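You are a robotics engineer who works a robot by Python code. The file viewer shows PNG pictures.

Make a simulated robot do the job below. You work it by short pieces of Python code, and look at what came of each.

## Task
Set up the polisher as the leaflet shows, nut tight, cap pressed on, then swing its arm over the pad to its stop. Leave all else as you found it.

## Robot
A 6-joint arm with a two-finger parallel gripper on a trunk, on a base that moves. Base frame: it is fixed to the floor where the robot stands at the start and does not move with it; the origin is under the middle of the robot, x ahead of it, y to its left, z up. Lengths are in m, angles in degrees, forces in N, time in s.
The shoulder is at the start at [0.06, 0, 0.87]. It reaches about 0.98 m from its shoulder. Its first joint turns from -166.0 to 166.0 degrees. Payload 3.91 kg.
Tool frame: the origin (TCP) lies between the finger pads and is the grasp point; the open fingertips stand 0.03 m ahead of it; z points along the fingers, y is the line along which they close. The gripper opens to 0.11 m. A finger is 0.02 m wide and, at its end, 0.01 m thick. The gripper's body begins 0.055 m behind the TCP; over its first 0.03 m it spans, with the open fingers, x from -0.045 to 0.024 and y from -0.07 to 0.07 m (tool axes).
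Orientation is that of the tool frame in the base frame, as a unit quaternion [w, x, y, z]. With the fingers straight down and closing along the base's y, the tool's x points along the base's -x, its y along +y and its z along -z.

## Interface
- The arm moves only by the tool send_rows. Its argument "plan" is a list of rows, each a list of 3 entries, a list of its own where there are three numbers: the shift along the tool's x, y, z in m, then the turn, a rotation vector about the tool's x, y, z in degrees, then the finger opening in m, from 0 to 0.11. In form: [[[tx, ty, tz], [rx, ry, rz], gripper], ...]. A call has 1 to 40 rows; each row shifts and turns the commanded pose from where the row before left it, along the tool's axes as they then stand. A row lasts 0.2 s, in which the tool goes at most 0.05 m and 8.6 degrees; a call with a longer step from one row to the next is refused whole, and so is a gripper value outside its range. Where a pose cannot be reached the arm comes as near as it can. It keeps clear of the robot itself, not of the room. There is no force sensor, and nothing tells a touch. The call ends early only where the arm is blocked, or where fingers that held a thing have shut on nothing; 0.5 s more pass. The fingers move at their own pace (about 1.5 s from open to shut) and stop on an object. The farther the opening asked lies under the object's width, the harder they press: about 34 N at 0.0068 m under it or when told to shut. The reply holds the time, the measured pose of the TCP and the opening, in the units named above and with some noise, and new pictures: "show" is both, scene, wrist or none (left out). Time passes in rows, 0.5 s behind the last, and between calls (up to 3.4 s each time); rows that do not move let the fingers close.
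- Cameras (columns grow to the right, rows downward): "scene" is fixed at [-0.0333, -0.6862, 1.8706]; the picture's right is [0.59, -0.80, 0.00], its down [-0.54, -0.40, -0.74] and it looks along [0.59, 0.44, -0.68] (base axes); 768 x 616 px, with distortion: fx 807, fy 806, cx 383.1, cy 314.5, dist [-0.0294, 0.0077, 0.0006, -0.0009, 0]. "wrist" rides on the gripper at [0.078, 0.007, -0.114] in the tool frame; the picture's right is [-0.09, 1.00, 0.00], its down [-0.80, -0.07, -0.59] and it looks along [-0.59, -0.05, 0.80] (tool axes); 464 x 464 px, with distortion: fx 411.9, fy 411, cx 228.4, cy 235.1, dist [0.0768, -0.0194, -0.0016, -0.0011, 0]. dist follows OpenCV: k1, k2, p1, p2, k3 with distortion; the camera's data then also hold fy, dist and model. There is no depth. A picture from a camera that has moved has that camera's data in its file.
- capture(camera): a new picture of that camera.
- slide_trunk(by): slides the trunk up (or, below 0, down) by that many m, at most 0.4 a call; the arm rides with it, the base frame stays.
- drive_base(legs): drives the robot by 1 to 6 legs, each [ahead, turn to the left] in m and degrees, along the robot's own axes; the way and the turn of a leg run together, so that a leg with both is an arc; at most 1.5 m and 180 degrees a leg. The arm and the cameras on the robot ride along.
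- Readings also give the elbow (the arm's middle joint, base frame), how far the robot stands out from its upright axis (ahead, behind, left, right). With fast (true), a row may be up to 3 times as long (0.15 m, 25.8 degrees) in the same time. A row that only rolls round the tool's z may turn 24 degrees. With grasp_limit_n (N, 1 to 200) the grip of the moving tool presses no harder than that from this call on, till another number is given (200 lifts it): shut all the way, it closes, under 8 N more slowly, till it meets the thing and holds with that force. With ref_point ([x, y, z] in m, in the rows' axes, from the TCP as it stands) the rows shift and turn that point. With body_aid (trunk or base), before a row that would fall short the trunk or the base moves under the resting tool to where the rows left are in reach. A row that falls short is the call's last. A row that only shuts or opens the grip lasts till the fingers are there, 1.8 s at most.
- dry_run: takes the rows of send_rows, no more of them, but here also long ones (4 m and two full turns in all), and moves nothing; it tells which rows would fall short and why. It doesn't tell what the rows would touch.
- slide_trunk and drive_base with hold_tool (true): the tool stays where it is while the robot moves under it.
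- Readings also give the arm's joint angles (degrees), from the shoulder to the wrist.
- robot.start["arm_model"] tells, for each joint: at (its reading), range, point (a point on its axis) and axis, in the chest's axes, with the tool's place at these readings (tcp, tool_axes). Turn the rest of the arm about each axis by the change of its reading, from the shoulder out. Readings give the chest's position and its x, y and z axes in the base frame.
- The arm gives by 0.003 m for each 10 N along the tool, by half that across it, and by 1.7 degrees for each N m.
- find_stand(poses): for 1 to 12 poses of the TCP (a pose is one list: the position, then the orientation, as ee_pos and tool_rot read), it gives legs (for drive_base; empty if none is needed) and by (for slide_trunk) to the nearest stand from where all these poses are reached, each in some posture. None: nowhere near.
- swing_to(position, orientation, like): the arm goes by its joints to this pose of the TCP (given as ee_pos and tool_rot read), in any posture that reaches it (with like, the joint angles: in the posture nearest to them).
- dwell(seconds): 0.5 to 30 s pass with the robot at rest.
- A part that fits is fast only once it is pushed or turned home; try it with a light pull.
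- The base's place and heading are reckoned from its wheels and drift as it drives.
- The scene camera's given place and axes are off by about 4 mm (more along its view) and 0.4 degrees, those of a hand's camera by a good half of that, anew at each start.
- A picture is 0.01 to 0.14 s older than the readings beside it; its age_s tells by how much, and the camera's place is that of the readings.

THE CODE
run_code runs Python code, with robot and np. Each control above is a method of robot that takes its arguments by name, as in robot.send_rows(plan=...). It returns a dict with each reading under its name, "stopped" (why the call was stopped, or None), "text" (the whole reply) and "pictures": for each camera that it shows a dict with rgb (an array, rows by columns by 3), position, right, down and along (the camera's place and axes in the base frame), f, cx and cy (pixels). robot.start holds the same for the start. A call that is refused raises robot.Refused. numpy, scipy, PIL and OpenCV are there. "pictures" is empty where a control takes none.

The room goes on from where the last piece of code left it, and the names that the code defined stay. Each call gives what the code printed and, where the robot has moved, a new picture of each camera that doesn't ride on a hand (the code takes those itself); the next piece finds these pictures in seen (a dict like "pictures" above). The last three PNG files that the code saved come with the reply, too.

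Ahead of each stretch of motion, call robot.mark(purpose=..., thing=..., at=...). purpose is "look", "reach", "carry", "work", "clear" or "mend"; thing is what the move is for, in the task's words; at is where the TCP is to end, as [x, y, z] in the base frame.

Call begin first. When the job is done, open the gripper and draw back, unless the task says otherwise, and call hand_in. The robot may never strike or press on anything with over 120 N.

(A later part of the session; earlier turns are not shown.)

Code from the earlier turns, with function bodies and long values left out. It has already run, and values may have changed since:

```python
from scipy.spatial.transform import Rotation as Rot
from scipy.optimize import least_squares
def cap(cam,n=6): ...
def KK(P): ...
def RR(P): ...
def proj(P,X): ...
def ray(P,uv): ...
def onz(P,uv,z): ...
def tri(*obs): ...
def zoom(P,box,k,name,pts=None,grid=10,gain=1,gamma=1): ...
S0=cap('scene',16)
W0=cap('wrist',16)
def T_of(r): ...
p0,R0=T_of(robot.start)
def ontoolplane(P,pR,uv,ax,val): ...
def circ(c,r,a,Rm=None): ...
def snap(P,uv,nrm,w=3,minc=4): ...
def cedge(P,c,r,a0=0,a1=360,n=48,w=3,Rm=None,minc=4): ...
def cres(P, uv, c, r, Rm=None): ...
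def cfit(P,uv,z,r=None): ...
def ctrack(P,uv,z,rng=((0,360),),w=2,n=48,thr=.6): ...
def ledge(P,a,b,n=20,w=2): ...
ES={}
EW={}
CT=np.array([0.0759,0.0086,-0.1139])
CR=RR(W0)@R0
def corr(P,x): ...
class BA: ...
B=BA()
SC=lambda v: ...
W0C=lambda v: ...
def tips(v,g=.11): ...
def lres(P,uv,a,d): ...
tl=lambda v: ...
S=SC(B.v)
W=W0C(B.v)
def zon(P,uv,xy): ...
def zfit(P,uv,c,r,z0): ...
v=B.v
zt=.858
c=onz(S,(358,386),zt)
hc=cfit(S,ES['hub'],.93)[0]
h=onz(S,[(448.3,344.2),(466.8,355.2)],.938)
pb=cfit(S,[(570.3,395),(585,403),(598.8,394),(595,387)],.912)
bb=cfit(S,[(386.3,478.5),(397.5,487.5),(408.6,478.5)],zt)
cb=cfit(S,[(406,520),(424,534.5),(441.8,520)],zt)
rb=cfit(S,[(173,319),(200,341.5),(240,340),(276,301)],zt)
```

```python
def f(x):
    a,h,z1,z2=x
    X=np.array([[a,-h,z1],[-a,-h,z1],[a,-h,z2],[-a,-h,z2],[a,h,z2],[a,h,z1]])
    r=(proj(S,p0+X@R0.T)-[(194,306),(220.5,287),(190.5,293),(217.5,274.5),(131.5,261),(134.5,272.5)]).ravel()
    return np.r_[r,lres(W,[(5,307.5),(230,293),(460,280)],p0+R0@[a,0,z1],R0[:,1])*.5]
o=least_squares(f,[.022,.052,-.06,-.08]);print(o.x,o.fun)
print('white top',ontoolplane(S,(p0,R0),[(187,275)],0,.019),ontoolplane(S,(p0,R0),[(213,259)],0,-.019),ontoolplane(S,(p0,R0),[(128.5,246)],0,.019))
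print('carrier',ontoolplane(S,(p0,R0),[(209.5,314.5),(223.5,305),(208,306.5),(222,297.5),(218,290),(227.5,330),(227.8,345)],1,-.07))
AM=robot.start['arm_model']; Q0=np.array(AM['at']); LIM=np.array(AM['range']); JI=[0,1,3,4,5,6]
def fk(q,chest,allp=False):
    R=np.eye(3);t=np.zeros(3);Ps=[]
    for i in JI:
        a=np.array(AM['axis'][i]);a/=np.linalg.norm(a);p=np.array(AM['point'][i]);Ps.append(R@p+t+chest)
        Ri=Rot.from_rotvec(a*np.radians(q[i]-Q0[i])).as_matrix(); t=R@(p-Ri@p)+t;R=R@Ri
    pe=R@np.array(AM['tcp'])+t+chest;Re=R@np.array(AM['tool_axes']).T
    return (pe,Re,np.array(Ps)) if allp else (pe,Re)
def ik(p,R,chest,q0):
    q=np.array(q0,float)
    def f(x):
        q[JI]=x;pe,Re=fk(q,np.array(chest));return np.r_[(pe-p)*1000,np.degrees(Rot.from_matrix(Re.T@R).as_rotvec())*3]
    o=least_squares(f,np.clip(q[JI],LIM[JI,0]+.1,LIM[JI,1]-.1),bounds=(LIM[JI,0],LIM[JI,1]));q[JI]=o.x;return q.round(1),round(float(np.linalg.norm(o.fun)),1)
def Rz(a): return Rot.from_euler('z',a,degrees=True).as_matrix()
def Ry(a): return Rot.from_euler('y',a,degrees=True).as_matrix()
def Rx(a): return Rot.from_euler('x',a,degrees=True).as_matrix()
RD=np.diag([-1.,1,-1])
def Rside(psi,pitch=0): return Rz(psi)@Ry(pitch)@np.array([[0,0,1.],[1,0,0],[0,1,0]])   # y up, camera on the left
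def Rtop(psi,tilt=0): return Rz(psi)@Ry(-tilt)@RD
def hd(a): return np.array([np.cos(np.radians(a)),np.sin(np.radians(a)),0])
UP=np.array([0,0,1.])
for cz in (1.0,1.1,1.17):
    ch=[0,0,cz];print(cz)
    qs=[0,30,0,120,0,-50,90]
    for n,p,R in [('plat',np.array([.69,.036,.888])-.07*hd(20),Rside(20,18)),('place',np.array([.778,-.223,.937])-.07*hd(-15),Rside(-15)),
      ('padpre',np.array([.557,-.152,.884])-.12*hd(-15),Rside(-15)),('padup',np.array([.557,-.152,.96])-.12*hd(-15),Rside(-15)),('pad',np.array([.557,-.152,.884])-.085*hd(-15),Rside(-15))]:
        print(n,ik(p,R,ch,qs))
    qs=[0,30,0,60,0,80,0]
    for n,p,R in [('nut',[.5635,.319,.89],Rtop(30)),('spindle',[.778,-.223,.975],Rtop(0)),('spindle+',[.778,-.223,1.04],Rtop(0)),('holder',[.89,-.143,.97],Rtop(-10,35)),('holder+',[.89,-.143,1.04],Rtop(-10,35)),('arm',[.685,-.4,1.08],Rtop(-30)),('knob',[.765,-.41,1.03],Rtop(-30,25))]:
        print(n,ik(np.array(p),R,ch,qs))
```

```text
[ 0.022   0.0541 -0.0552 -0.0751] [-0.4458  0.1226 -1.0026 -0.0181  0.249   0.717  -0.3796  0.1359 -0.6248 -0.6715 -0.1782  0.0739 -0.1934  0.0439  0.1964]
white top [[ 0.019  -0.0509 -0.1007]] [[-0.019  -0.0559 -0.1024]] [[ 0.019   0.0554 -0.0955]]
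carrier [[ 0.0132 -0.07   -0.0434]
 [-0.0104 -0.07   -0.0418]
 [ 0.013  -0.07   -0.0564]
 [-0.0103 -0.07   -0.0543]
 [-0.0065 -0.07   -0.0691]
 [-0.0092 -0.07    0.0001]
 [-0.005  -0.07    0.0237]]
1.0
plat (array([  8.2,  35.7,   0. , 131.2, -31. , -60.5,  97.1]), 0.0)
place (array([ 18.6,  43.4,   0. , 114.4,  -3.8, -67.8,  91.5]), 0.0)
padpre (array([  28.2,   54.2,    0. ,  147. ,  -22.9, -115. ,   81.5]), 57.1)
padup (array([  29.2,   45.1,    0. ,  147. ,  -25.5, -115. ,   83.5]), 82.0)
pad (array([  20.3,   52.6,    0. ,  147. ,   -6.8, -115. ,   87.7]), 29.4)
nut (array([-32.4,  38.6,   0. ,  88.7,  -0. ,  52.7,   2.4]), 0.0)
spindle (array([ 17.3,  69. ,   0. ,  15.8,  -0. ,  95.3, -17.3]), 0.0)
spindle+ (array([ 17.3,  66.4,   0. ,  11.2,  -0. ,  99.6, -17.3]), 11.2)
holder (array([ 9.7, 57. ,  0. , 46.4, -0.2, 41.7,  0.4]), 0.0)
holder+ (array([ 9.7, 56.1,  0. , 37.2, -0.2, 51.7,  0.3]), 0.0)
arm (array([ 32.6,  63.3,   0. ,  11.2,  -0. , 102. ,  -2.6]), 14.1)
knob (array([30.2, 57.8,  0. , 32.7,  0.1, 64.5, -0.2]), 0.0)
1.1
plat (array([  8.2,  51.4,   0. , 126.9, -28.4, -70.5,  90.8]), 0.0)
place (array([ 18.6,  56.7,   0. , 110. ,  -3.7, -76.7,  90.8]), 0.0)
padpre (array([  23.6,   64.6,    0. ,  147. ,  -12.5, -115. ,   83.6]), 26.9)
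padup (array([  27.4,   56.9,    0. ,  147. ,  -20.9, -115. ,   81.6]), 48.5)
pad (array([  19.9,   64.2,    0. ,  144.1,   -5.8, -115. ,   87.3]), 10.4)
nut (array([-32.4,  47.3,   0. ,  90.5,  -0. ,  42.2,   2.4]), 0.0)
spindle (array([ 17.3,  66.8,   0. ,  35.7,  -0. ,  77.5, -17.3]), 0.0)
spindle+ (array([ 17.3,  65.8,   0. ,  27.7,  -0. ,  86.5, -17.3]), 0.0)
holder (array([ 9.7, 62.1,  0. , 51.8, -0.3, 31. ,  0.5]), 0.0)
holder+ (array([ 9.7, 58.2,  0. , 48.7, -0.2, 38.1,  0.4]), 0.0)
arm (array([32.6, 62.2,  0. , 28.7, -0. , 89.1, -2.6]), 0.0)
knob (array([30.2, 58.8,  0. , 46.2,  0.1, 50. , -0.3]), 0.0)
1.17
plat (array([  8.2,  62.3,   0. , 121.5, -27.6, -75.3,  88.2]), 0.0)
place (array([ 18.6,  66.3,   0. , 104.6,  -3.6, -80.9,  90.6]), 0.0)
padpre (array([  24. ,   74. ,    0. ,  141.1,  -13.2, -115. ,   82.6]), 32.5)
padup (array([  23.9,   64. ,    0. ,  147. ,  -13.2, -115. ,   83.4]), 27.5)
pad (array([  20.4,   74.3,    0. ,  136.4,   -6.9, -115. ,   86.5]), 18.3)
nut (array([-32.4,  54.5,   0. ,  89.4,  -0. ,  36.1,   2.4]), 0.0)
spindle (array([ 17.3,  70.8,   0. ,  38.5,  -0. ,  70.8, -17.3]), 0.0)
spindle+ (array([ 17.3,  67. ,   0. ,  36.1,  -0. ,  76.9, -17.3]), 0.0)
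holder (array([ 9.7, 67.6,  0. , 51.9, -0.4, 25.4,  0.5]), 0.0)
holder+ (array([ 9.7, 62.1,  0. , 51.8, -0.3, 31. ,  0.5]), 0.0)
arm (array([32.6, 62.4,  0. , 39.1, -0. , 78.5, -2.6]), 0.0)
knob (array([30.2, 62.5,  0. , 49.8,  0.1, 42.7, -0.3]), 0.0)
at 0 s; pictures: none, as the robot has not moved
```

```python
ch=np.array([0,0,1.1]); qs=[0,30,0,120,0,-50,90]
def quat(R): q=Rot.from_matrix(R).as_quat(); return [float(q[3]),float(q[0]),float(q[1]),float(q[2])]
PC=B.v['platen'][:3].copy()
Rg=Rside(20,14)
def plat_grasp(PC,zb,g=.068,ov=.032,cl=.0025):
    rim=np.r_[PC[:2],zb-cl]-.075*hd(20); return rim+Rg[:,1]*g/2+Rg[:,2]*(ov-.029)
pg=plat_grasp(PC,.881); pre=pg-.06*Rg[:,2]+.03*UP
qa,e=ik(p0,R0,ch,Q0); qb,e2=ik(pre,Rg,ch,qs); print(pg,pre,qa,e,qb,e2)
for t in np.linspace(0,1,9):
    pe,Re,Ps=fk(qa+(qb-qa)*t,ch,True); print(pe,Re[:,2],Ps[4],pe+Re@CT)
for psi in (-45,-35,10,20,28):
  for pit in (0,5):
    R=Rside(psi,pit);c=np.array([.557,-.152,.884])
    print(psi,pit,[ik(c-d*R[:,2]+h*UP,R,ch,qs) for d,h in ((.085,0),(.12,0),(.12,.06))])
```

```text
[0.6297 0.0139 0.9108] [ 0.575  -0.006   0.9553] [  1.5  -2.3   0.  118.9  -0.   63.4  -1.5] 0.0 [ 12.7  41.6   0.  137.7 -32.8 -75.4  90.4] 0.0
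[ 0.4293 -0.0096  1.1645] [ 0.0002  0.0001 -1.    ] [ 0.4292 -0.0097  1.3695] [ 0.3533 -0.0011  1.2784]
[ 0.4794 -0.0318  1.1175] [ 0.1637 -0.0598 -0.9847] [ 0.4459 -0.0196  1.3194] [ 0.3888 -0.0034  1.2164]
[ 0.522  -0.0488  1.076 ] [ 0.3234 -0.0929 -0.9417] [ 0.4557 -0.0298  1.269 ] [ 0.4205 -0.0063  1.1579]
[ 0.556  -0.0581  1.0397] [ 0.4748 -0.0895 -0.8755] [ 0.4587 -0.0398  1.2191] [ 0.447  -0.0072  1.1054]
[ 0.5807 -0.0588  1.0088] [ 0.6118 -0.0464 -0.7896] [ 0.4553 -0.0493  1.1707] [ 0.4663 -0.0042  1.0612]
[ 0.5952 -0.0512  0.9839] [ 0.7279  0.0316 -0.6849] [ 0.4459 -0.0577  1.1243] [0.4768 0.0031 1.027 ]
[ 0.5988 -0.0376  0.9661] [ 0.8177  0.1329 -0.5601] [ 0.4311 -0.0648  1.0809] [0.4771 0.0132 1.0039]
[ 0.5917 -0.0211  0.9563] [ 0.8787  0.24   -0.4127] [ 0.4115 -0.0703  1.0408] [0.4669 0.023  0.9922]
[ 0.5747 -0.0059  0.9552] [ 0.9118  0.3319 -0.2419] [ 0.3878 -0.0739  1.0048] [0.4469 0.0283 0.9911]
-45 0 [(array([ -10.3,   63.1,    0. ,  134.7,   56.6, -100. ,  104.8]), 0.0), (array([-16.2,  63.8,   0. , 137.2,  62.9, -99.9, 108.6]), 0.0), (array([-16.2,  53.1,   0. , 142.7,  62.1, -97.5, 103.9]), 0.0)]
-45 5 [(array([-10.1,  58.7,   0. , 137. ,  55. , -94.1, 102.9]), 0.0), (array([-16. ,  58.8,   0. , 139.9,  60.9, -94.1, 106.3]), 0.0), (array([-16. ,  47.6,   0. , 144.7,  60.6, -91. , 100.8]), 0.0)]
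-35 0 [(array([  -3.2,   64.8,    0. ,  139.6,   40.8, -108.9,  105.6]), 0.0), (array([  -8.5,   66.5,    0. ,  142.9,   47.4, -110.9,  111.2]), 0.0), (array([  -9.3,   56.4,    0. ,  147. ,   48.6, -107.4,  107.3]), 8.4)]
-35 5 [(array([  -3. ,   60.2,    0. ,  142. ,   38.9, -102.5,  103.8]), 0.0), (array([  -8.3,   61.3,    0. ,  145.7,   44.9, -104.6,  108.8]), 0.0), (array([-10.5,  51.5,   0. , 147. ,  49.9, -99.6, 103.9]), 18.9)]
10 0 [(array([  43.7,   63.2,    0. ,  135.3,  -55.2, -100.8,   74.9]), 0.0), (array([  49.7,   64. ,    0. ,  137.8,  -61.5, -100.8,   70.9]), 0.0), (array([ 49.7,  53.2,   0. , 143.4, -60.7, -98.3,  75.6]), 0.0)]
10 5 [(array([ 43.6,  58.9,   0. , 137.6, -53.5, -94.8,  76.8]), 0.0), (array([ 49.4,  59.1,   0. , 140.5, -59.4, -95. ,  73.2]), 0.0), (array([ 49.4,  47.8,   0. , 145.4, -59.1, -91.7,  78.7]), 0.0)]
20 0 [(array([ 48.2,  62.1,   0. , 129. , -68.6, -94.1,  79.7]), 0.0), (array([ 53.9,  62.3,   0. , 130.7, -74.3, -93.6,  77.6]), 0.0), (array([ 53.9,  52.2,   0. , 135.7, -74.1, -92.2,  82.4]), 0.0)]
20 5 [(array([ 48. ,  57.9,   0. , 131.2, -67.5, -88.5,  81.5]), 0.0), (array([ 53.7,  57.6,   0. , 133.2, -73.1, -88.1,  79.7]), 0.0), (array([ 53.7,  47.2,   0. , 137.6, -73.4, -86.4,  85.4]), 0.0)]
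28 0 [(array([ 50.1,  61.8,   0. , 123.2, -78.1, -91. ,  85.1]), 0.0), (array([ 55.4,  61.8,   0. , 124.1, -83.4, -90.7,  84.2]), 0.0), (array([ 55.4,  52.4,   0. , 128.8, -83.4, -90.1,  88.8]), 0.0)]
28 5 [(array([ 49.9,  57.9,   0. , 125.3, -77.7, -85.7,  86.8]), 0.0), (array([ 55.2,  57.4,   0. , 126.5, -82.9, -85.5,  86.2]), 0.0), (array([ 55.2,  47.8,   0. , 130.6, -83.4, -84.8,  91.7]), 0.0)]
at 0 s; pictures: none, as the robot has not moved
```

```python
L=lambda a:[float(x) for x in a]
robot.mark(purpose='reach',thing='platen',at=L(pg))
r=robot.slide_trunk(by=0.23,hold_tool=True); print(r['text'])
if r['stopped'] is None:
    r=robot.swing_to(position=L(pre),orientation=quat(Rg),like=L(qb)); print(r['text'])
W1=cap('wrist',8); S1=cap('scene',8)
zoom(W1,(0,0,464,320),3,'a.png',grid=20)
```

```text
time_s: 3.9
ee_pos: [0.4301, -0.0096, 1.1638]
tool_rot: [0.0, 0.0, 1.0, 0.0]
finger_gap: 0.1097
joint angles: [1.6, -2.3, 0.0, 118.7, 0.0, 63.6, -1.6]
elbow: [0.083, -0.0022, 1.4992]
trunk travel left (down, up): [-0.525, 0.085]
robot x, y, heading: [0.0025, -0.0015, 0.0]
stands out: [0.475, 0.26, 0.263, 0.263]
chest position: [0.0003, 0.0001, 1.0967]
chest axes: [[1.0, 0.0, -0.0001], [0.0, 1.0, 0.0], [0.0001, 0.0, 1.0]]
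time_s: 7.6
ee_pos: [0.5759, -0.0059, 0.9547]
tool_rot: [0.352, 0.452, 0.647, 0.504]
finger_gap: 0.1097
joint angles: [12.7, 41.2, 0.0, 137.8, -32.8, -75.0, 90.4]
elbow: [0.3429, -0.064, 1.3731]
trunk travel left (down, up): [-0.525, 0.085]
robot x, y, heading: [0.0025, -0.0015, 0.0]
stands out: [0.62, 0.26, 0.263, 0.263]
chest position: [0.0004, 0.0001, 1.0967]
chest axes: [[1.0, 0.0, -0.0002], [0.0, 1.0, 0.0], [0.0002, 0.0, 1.0]]
at 8 s; pictures: scene, a.png
```

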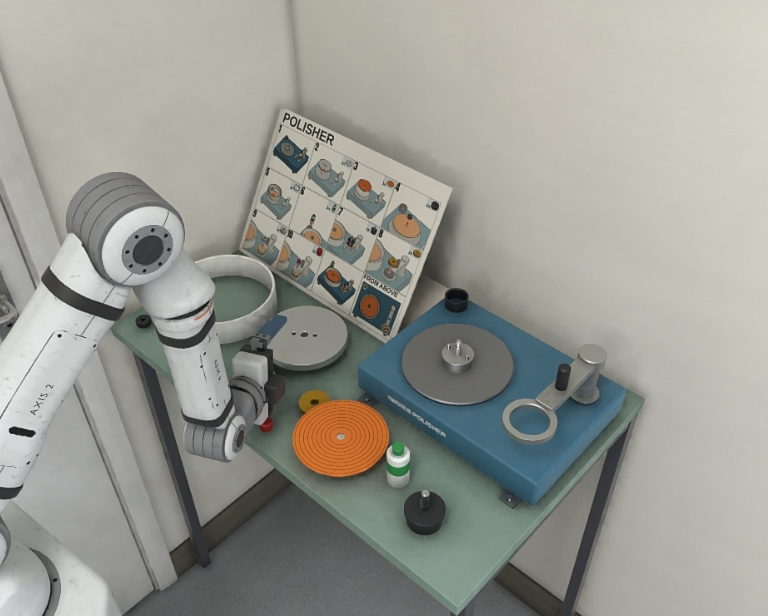

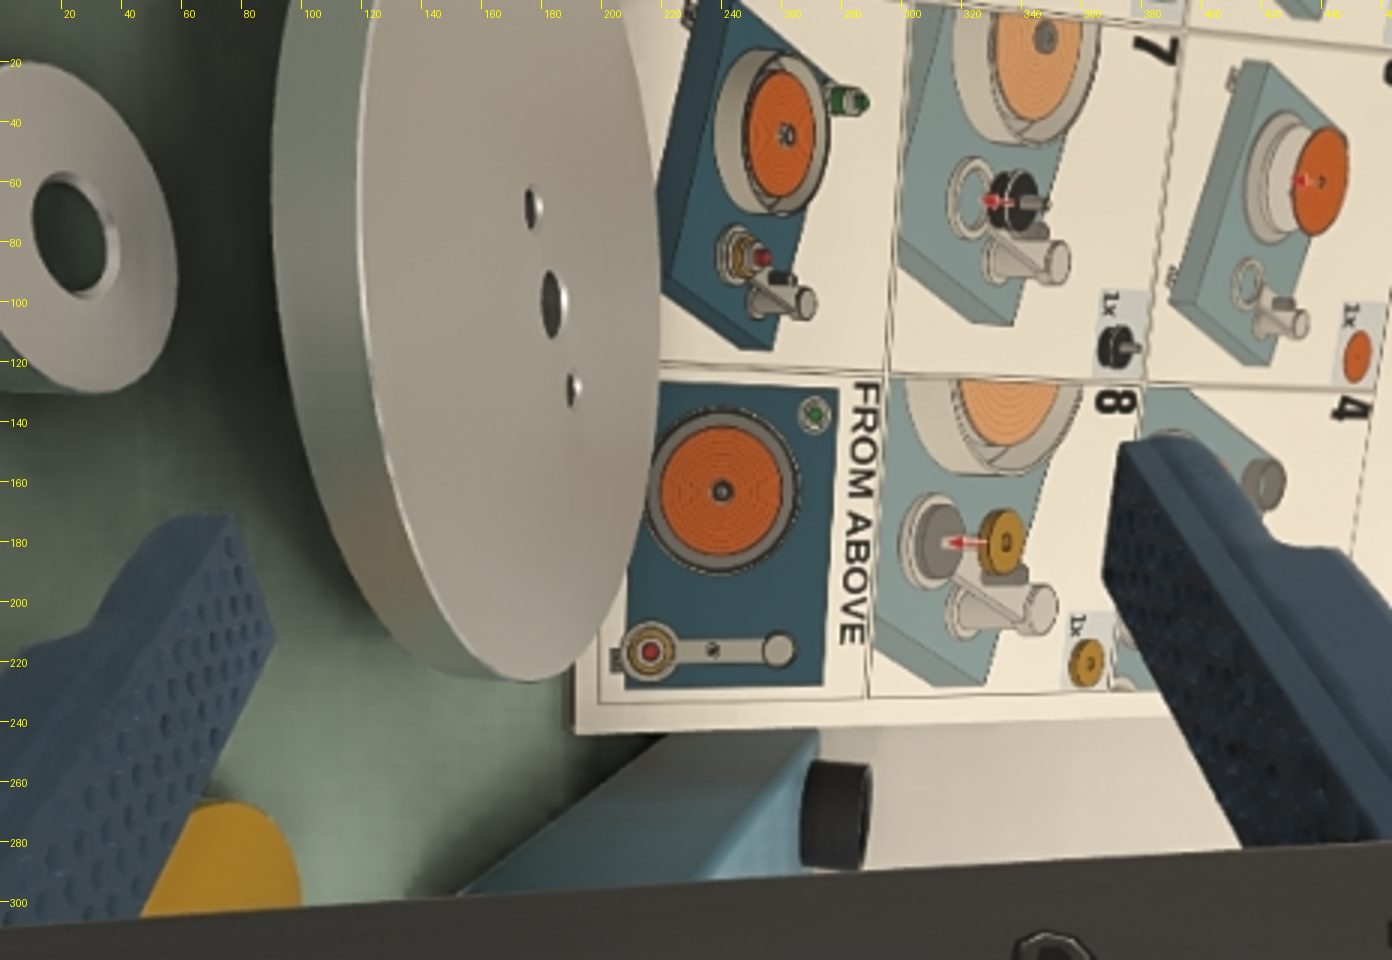

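```python
VIEWS={}
def addview(n,P):
    VIEWS[n]=P; B.var('e_'+n,np.zeros(6)); B.terms['pe_'+n]=lambda v:v['e_'+n]/np.r_[[.0004]*3,[np.radians(.04)]*3]
def VC(n,v=None):
    v=B.v if v is None else v
    return corr(VIEWS[n],v['w']+v['e_'+n])
def addc(view,n,E,sig=.6,tag=''):
    E=np.array(E,float); B.terms[view+'_'+n+tag]=lambda v:cres(VC(view,v),E,v[n][:3],v[n][3])/sig
def toolpose(P):
    R=RR(P).T@CR; return P['position']-R@CT,R
print(toolpose(W1)[0],r['ee_pos'],r['tool_rot'],np.degrees(Rot.from_matrix(Rg.T@toolpose(W1)[1]).as_rotvec()))
addview('w1',W1); W=VC('w1')
E1,c,rr=ctrack(W,[(123,3),(119.5,60),(133,170),(175,226.5),(219.5,100),(208,3)],.895,((-150,30),(140,210)),n=72);print(c,rr)
E2,c,rr=ctrack(W,[(10,20),(45,45),(58.5,90),(35,130)],.8705,((-110,90),));print(c,rr)
E3,c,rr=ctrack(W,[(96,3),(90,60),(98,140),(120,195)],.881,((140,215),),n=100);print(c,rr)
E4,c,rr=ctrack(W,[(75,267),(92,277),(99.5,298)],.871,((-10,90),));print(c,rr)
addc('w1','platen',E1);addc('w1','gw',E2);addc('w1','yw',E4)
B.var('holder',[.898,-.143,.93,.0207])
B.terms['s_holder']=lambda v:cres(SC(v),ES['holder'],v['holder'][:3],v['holder'][3])/.5
B.terms['w1_holder']=lambda v:(proj(VC('w1',v),v['holder'][:3])-[288,271.5])/1.
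B.solve(); W=VC('w1'); S=SC(B.v); v=B.v
print('platen bottom',zfit(W,E3,v['platen'],v['platen'][3]+.0003,.88))
Wz=W0C(v)
print('table',zfit(S,(263,388.5),v['gw'],.019,.86),zfit(Wz,(286,168.5),v['gw'],.0193,.86),zfit(Wz,(193,175.3),v['yw'],.0263,.86),tri((S,(358,386)),(Wz,(177,249))))
h=onz(W,[(177.3,69),(184.3,100.7),(190.8,129.4)],v['platen'][2]);print(h,np.degrees(np.arctan2(*(h[0]-h[2])[[1,0]])))
zoom(W1,(0,0,320,320),4,'a.png',grid=20,pts=np.vstack([E1,E2,E3,E4]))
```

```text
[ 0.574  -0.0054  0.9539] [0.5759, -0.0059, 0.9547] [0.352, 0.452, 0.647, 0.504] [ 0.0754 -0.1103 -0.1562]
[0.6958 0.0356 0.895 ] 0.07753428123012195
[0.5927 0.0409 0.8705] 0.019020097082018076
[0.6949 0.0349 0.881 ] 0.07576129368378255
[ 0.5984 -0.067   0.871 ] 0.026568091909731705
cost 21.45748208294761 457
s [-0.0015 -0.001   0.0008  0.0012  0.0074 -0.0036] +- [0.003  0.0027 0.0036 0.002  0.0022 0.0019]
w [ 0.0008 -0.0023 -0.0002 -0.0007  0.0052  0.0012] +- [0.0003 0.0006 0.0006 0.0019 0.0012 0.0014]
pad [ 0.5571 -0.1525  0.8872  0.0747] +- [0.0007 0.0006 0.0009 0.0002]
platen [0.6887 0.0344 0.8971 0.0747] +- [0.0009 0.0004 0.0007 0.0002]
gw [0.5897 0.0405 0.8724 0.0189] +- [0.0008 0.0003 0.0008 0.0001]
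yw [ 0.5959 -0.0656  0.8727  0.0258] +- [0.0007 0.0005 0.0008 0.0001]
cap [ 0.5166 -0.0305  0.8753  0.0102] +- [0.0007 0.0004 0.0011 0.0003]
fing [0.0096 0.0284] +- [0.0001 0.0007]
tab [ 0.8665  0.4829 -0.1013] +- [0.0066 0.0024 0.0023]
e_w1 [0.     0.0001 0.0001 0.0002 0.0004 0.0001] +- [0.0004 0.0004 0.0004 0.0007 0.0007 0.0007]
holder [ 0.8886 -0.1484  0.9402  0.0203] +- [0.0018 0.001  0.0013 0.0005]
{}
platen bottom 0.8842
table 0.8615 0.8602 0.8604 (array([ 0.6709, -0.0976,  0.8645]), [0.0003, 0.0003])
[[0.6802 0.0512 0.8971]
 [0.6893 0.0348 0.8971]
 [0.699  0.0181 0.8971]] 119.59441732988833
at 8 s; pictures: a.png
```

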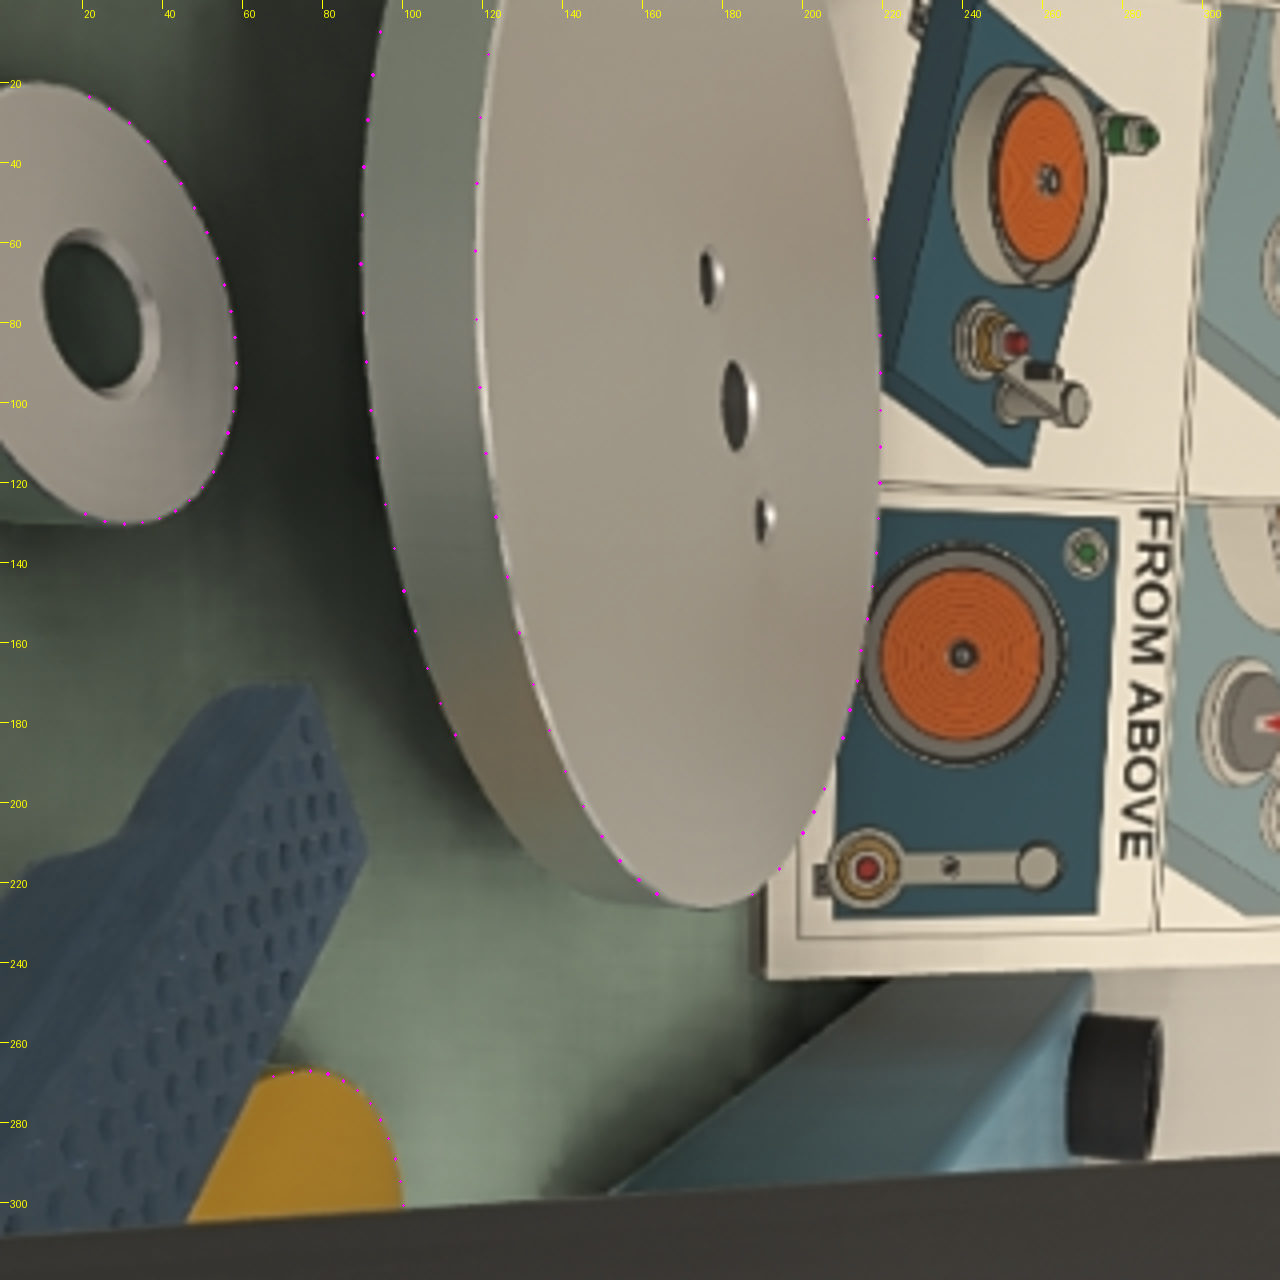

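```python
CMD={'p':pre.copy(),'R':Rg.copy(),'g':.11}; LOG=[]
def rv(Ra,Rb): return np.degrees(Rot.from_matrix(Ra.T@Rb).as_rotvec())
def mix(a,b,t): return (a[0]+(b[0]-a[0])*t, a[1]@Rot.from_rotvec(np.radians(rv(a[1],b[1]))*t).as_matrix())
def path(wps,blend=.03,wmax=38):
    # wps: (p,R,g,speed); corners are rounded, ends eased
    N=[(CMD['p'],CMD['R'])]+[(np.array(w[0],float),w[1]) for w in wps]
    ln=[max(np.linalg.norm(N[i+1][0]-N[i][0]),1e-6) for i in range(len(wps))]
    bl=[blend]*len(wps) if np.isscalar(blend) else list(blend)+[0]
    D=[];G=[];V=[]
    for i,w in enumerate(wps):
        a=0 if i==0 else min(.45,bl[i-1]/ln[i]); b=1 if i==len(wps)-1 else 1-min(.45,bl[i]/ln[i])
        for t in np.linspace(a,b,20): D.append(mix(N[i],N[i+1],t));G.append(w[2]);V.append(w[3])
        if b<1:
            A=mix(N[i],N[i+1],b);C=mix(N[i+1],N[i+2],min(.45,bl[i]/ln[i+1]))
            for t in np.linspace(0,1,14)[1:-1]:
                D.append(mix(mix(A,N[i+1],t),mix(N[i+1],C,t),t));G.append(w[2] if t<.5 else wps[i+1][2]);V.append(w[3]+(wps[i+1][3]-w[3])*t)
    dt=[max(np.linalg.norm(D[i+1][0]-D[i][0])/V[i+1],np.linalg.norm(rv(D[i][1],D[i+1][1]))/wmax,1e-9) for i in range(len(D)-1)]
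    T=np.r_[0,np.cumsum(dt)]; n=max(2,int(np.ceil(T[-1]/.2+1.2))); wt=np.ones(n); wt[0]=.45; wt[-1]=.35
    out=[]
    for t in np.cumsum(wt)/wt.sum()*T[-1]:
        i=min(np.searchsorted(T,t,side='right')-1,len(D)-2); p,R=mix(D[i],D[i+1],(t-T[i])/dt[i]); out.append((p,R,G[i+1]))
    return out
def rows(poses):
    p,R=CMD['p'],CMD['R'];out=[]
    for q,Q,g in poses: out.append([L(R.T@(q-p)),L(rv(R,Q)),float(g)]);p,R=q,Q
    return out
def run(poses,**k):
    global last
    assert len(poses)<=40,len(poses)
    r=robot.send_rows(plan=rows(poses),show='wrist',**k); last=r
    CMD['p'],CMD['R'],CMD['g']=poses[-1]; p,R=T_of(r); pc,Rc=toolpose(r['pictures']['wrist'])
    LOG.append((CMD['p'].copy(),CMD['R'].copy(),p,R,pc,Rc))
    print('rows',len(poses),'stopped',r['stopped'],'cmd',CMD['p'],'err',p-CMD['p'],'camerr',pc-CMD['p'],'rot',rv(CMD['R'],Rc).round(2),'gap',r['finger_gap'],'q',r['joint angles'],'chest',r['chest position'][2])
    if r['stopped']: print(r['text'])
    return r
def move(wps,blend=.03,**k): return run(path(wps,blend),**k)
def dry(wps,blend=.03):
    t=robot.dry_run(plan=rows(path(wps,blend)))['text']; print(t); return t
def grip(g,**k): return run([(CMD['p'],CMD['R'],g)],**k)
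PC=np.array([.6895,.0344,.898]); pg=plat_grasp(PC,.885,cl=.003,ov=.033)
wp=[(pg-.04*Rg[:,2],Rg,.068,.06),(pg,Rg,.068,.05)]
dry(wp,.006)
robot.mark(purpose='reach',thing='platen',at=L(pg))
move(wp,.006)
W2=cap('wrist',8); zoom(W2,(0,0,464,320),3,'a.png',grid=20,gamma=.7)
print(W2['position'],last['pictures']['wrist']['position'])
```

```text
every row is in reach
rows 9 stopped None cmd [0.6304 0.0129 0.914 ] err [ 0.0002  0.0003 -0.    ] camerr [-0.0012  0.0022 -0.0017] rot [ 0.12 -0.12 -0.17] gap 0.0674 q [8.1, 49.1, 0.0, 127.4, -28.6, -72.8, 91.6] chest 1.0967
[0.5014 0.0496 0.9482] [0.5014 0.0496 0.9482]
at 10 s; pictures: scene, a.png
```

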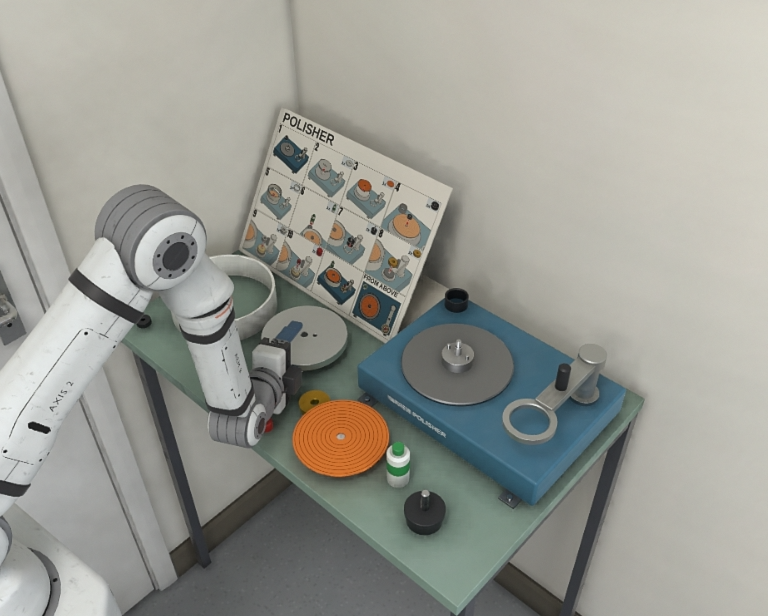

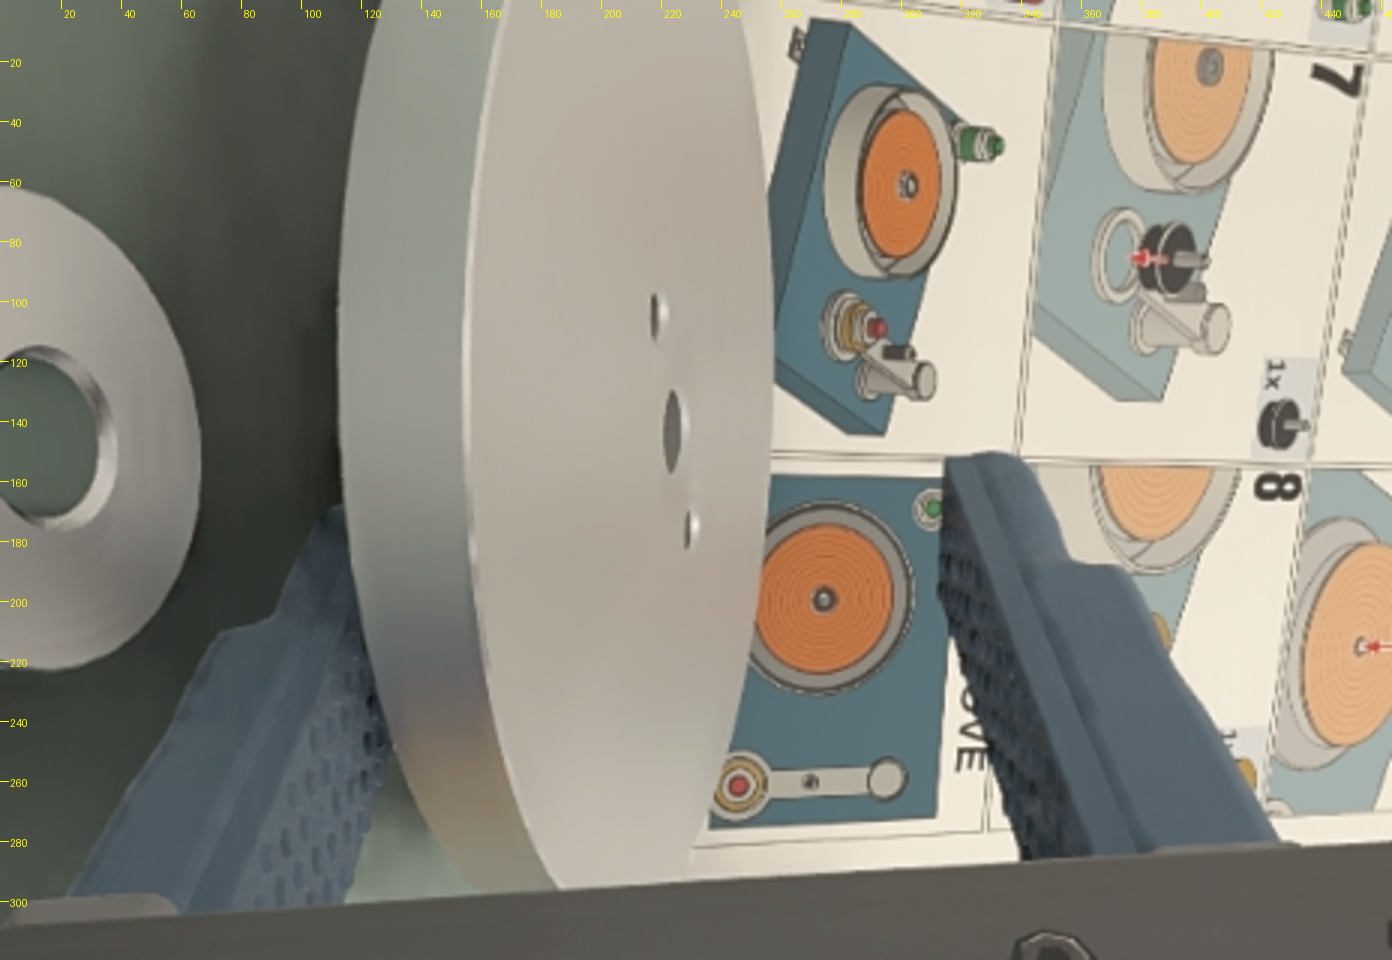

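```python
robot.mark(purpose='reach',thing='platen',at=L(pg))
grip(0.0)
W3=cap('wrist',4); S3=cap('scene',6)
zoom(W3,(0,0,464,320),3,'a.png',grid=20,gamma=.7); zoom(S3,(200,270,400,450),5,'b.png',grid=20)
```

```text
rows 1 stopped None cmd [0.6304 0.0129 0.914 ] err [-0.0001  0.0002  0.0003] camerr [-0.0014  0.0015  0.0001] rot [-0.25 -0.13 -0.11] gap 0.014 q [8.2, 49.2, 0.0, 127.4, -28.6, -73.3, 91.6] chest 1.0967
at 11 s; pictures: scene, a.png, b.png
```

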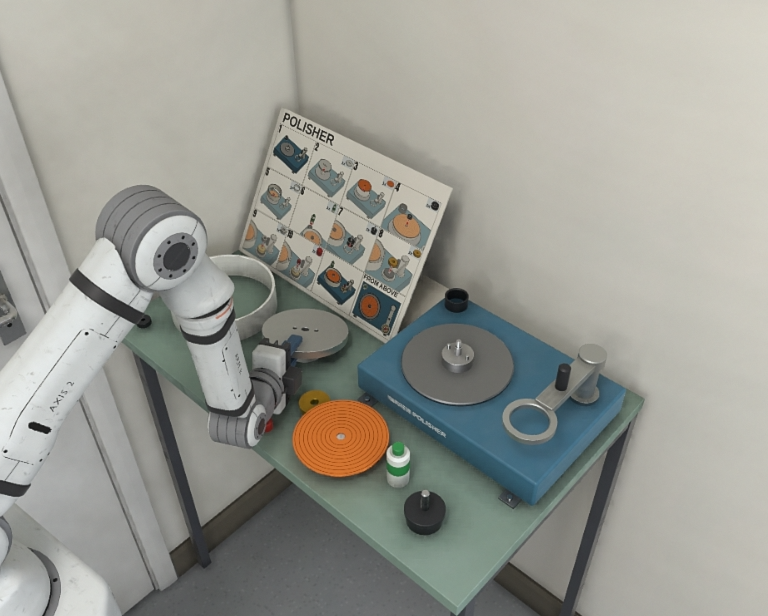

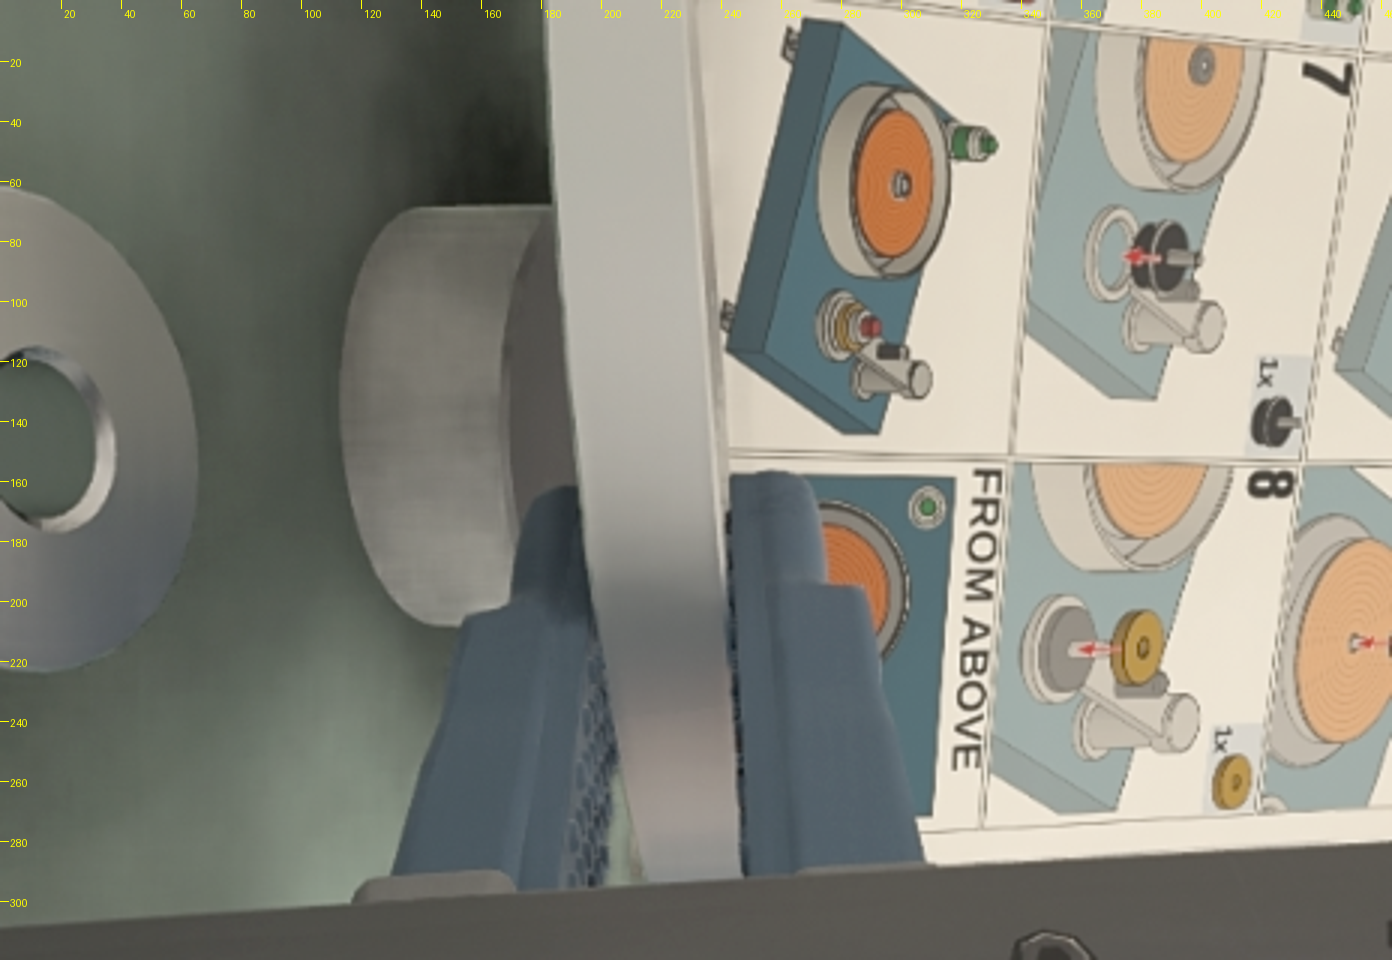

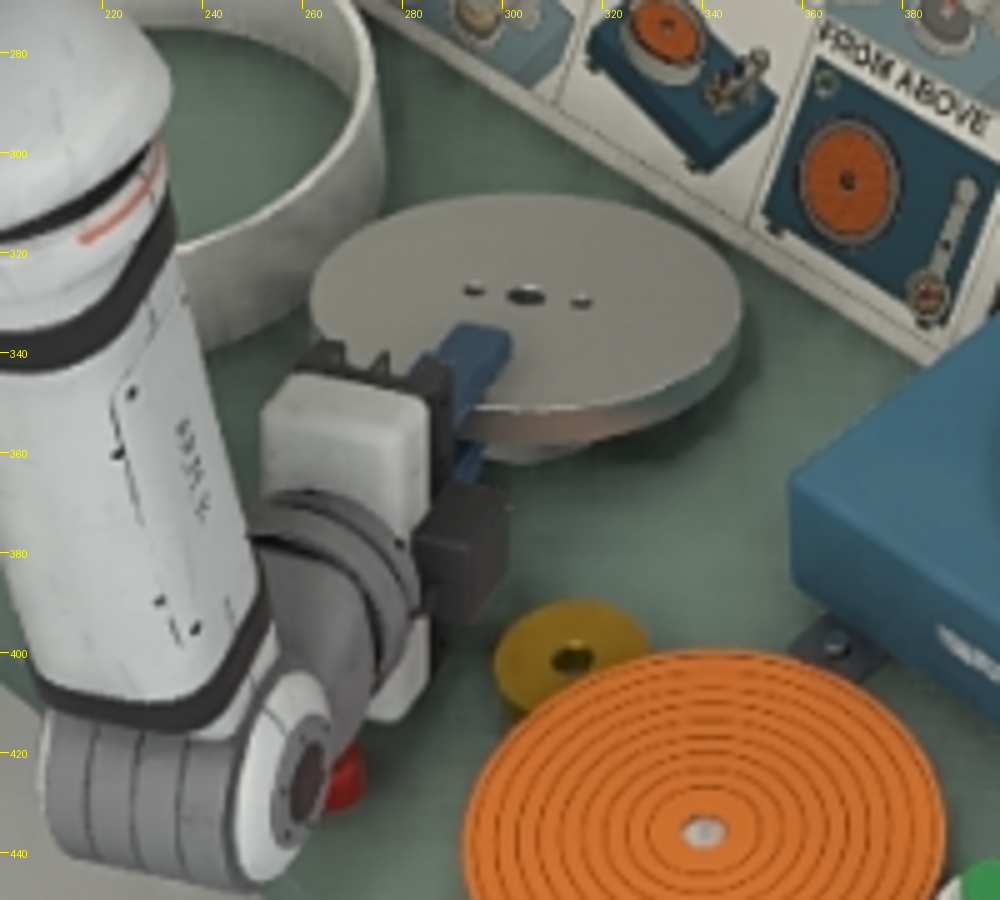

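```python
W=VC('w1')
a=tri((S,(369,305.5)),(W,(240,163)));b=tri((S,(414.5,256)),(W,(361.5,220)));print(a,b)
CP=np.array([0,0,.075])
def at(c,R,off): return np.array(c,float)-R@off
Rp=Rside(-15,3)
R1=Rside(16,5)
wp=[(at([.685,.03,.995],R1,CP),R1,0,.1),(at([.71,-.1,1.0],Rside(0,3),CP),Rside(0,3),0,.15),(at([.773,-.225,.988],Rp,CP),Rp,0,.13)]
if 'every row' in dry(wp,.05):
    robot.mark(purpose='carry',thing='platen',at=L(at([.773,-.225,.943],Rp,CP)))
    move(wp,.05)
W4=cap('wrist',8); S4=cap('scene',12)
zoom(W4,(0,0,464,320),3,'a.png',grid=20,gamma=.7); zoom(S4,(340,260,540,440),6,'b.png',grid=10)
```

```text
(array([ 0.8097, -0.0158,  0.9023]), [0.0002, 0.0002]) (array([ 0.8616, -0.0755,  1.012 ]), [0.0014, 0.0014])
every row is in reach
rows 14 stopped None cmd [ 0.7007 -0.2056  0.9919] err [ 0.0009  0.0001 -0.0015] camerr [ 0.0006  0.0032 -0.0027] rot [ 0.47 -0.33  0.04] gap 0.014 q [18.9, 46.9, 0.0, 115.1, -4.0, -68.6, 91.3] chest 1.0972
at 14 s; pictures: scene, a.png, b.png
```

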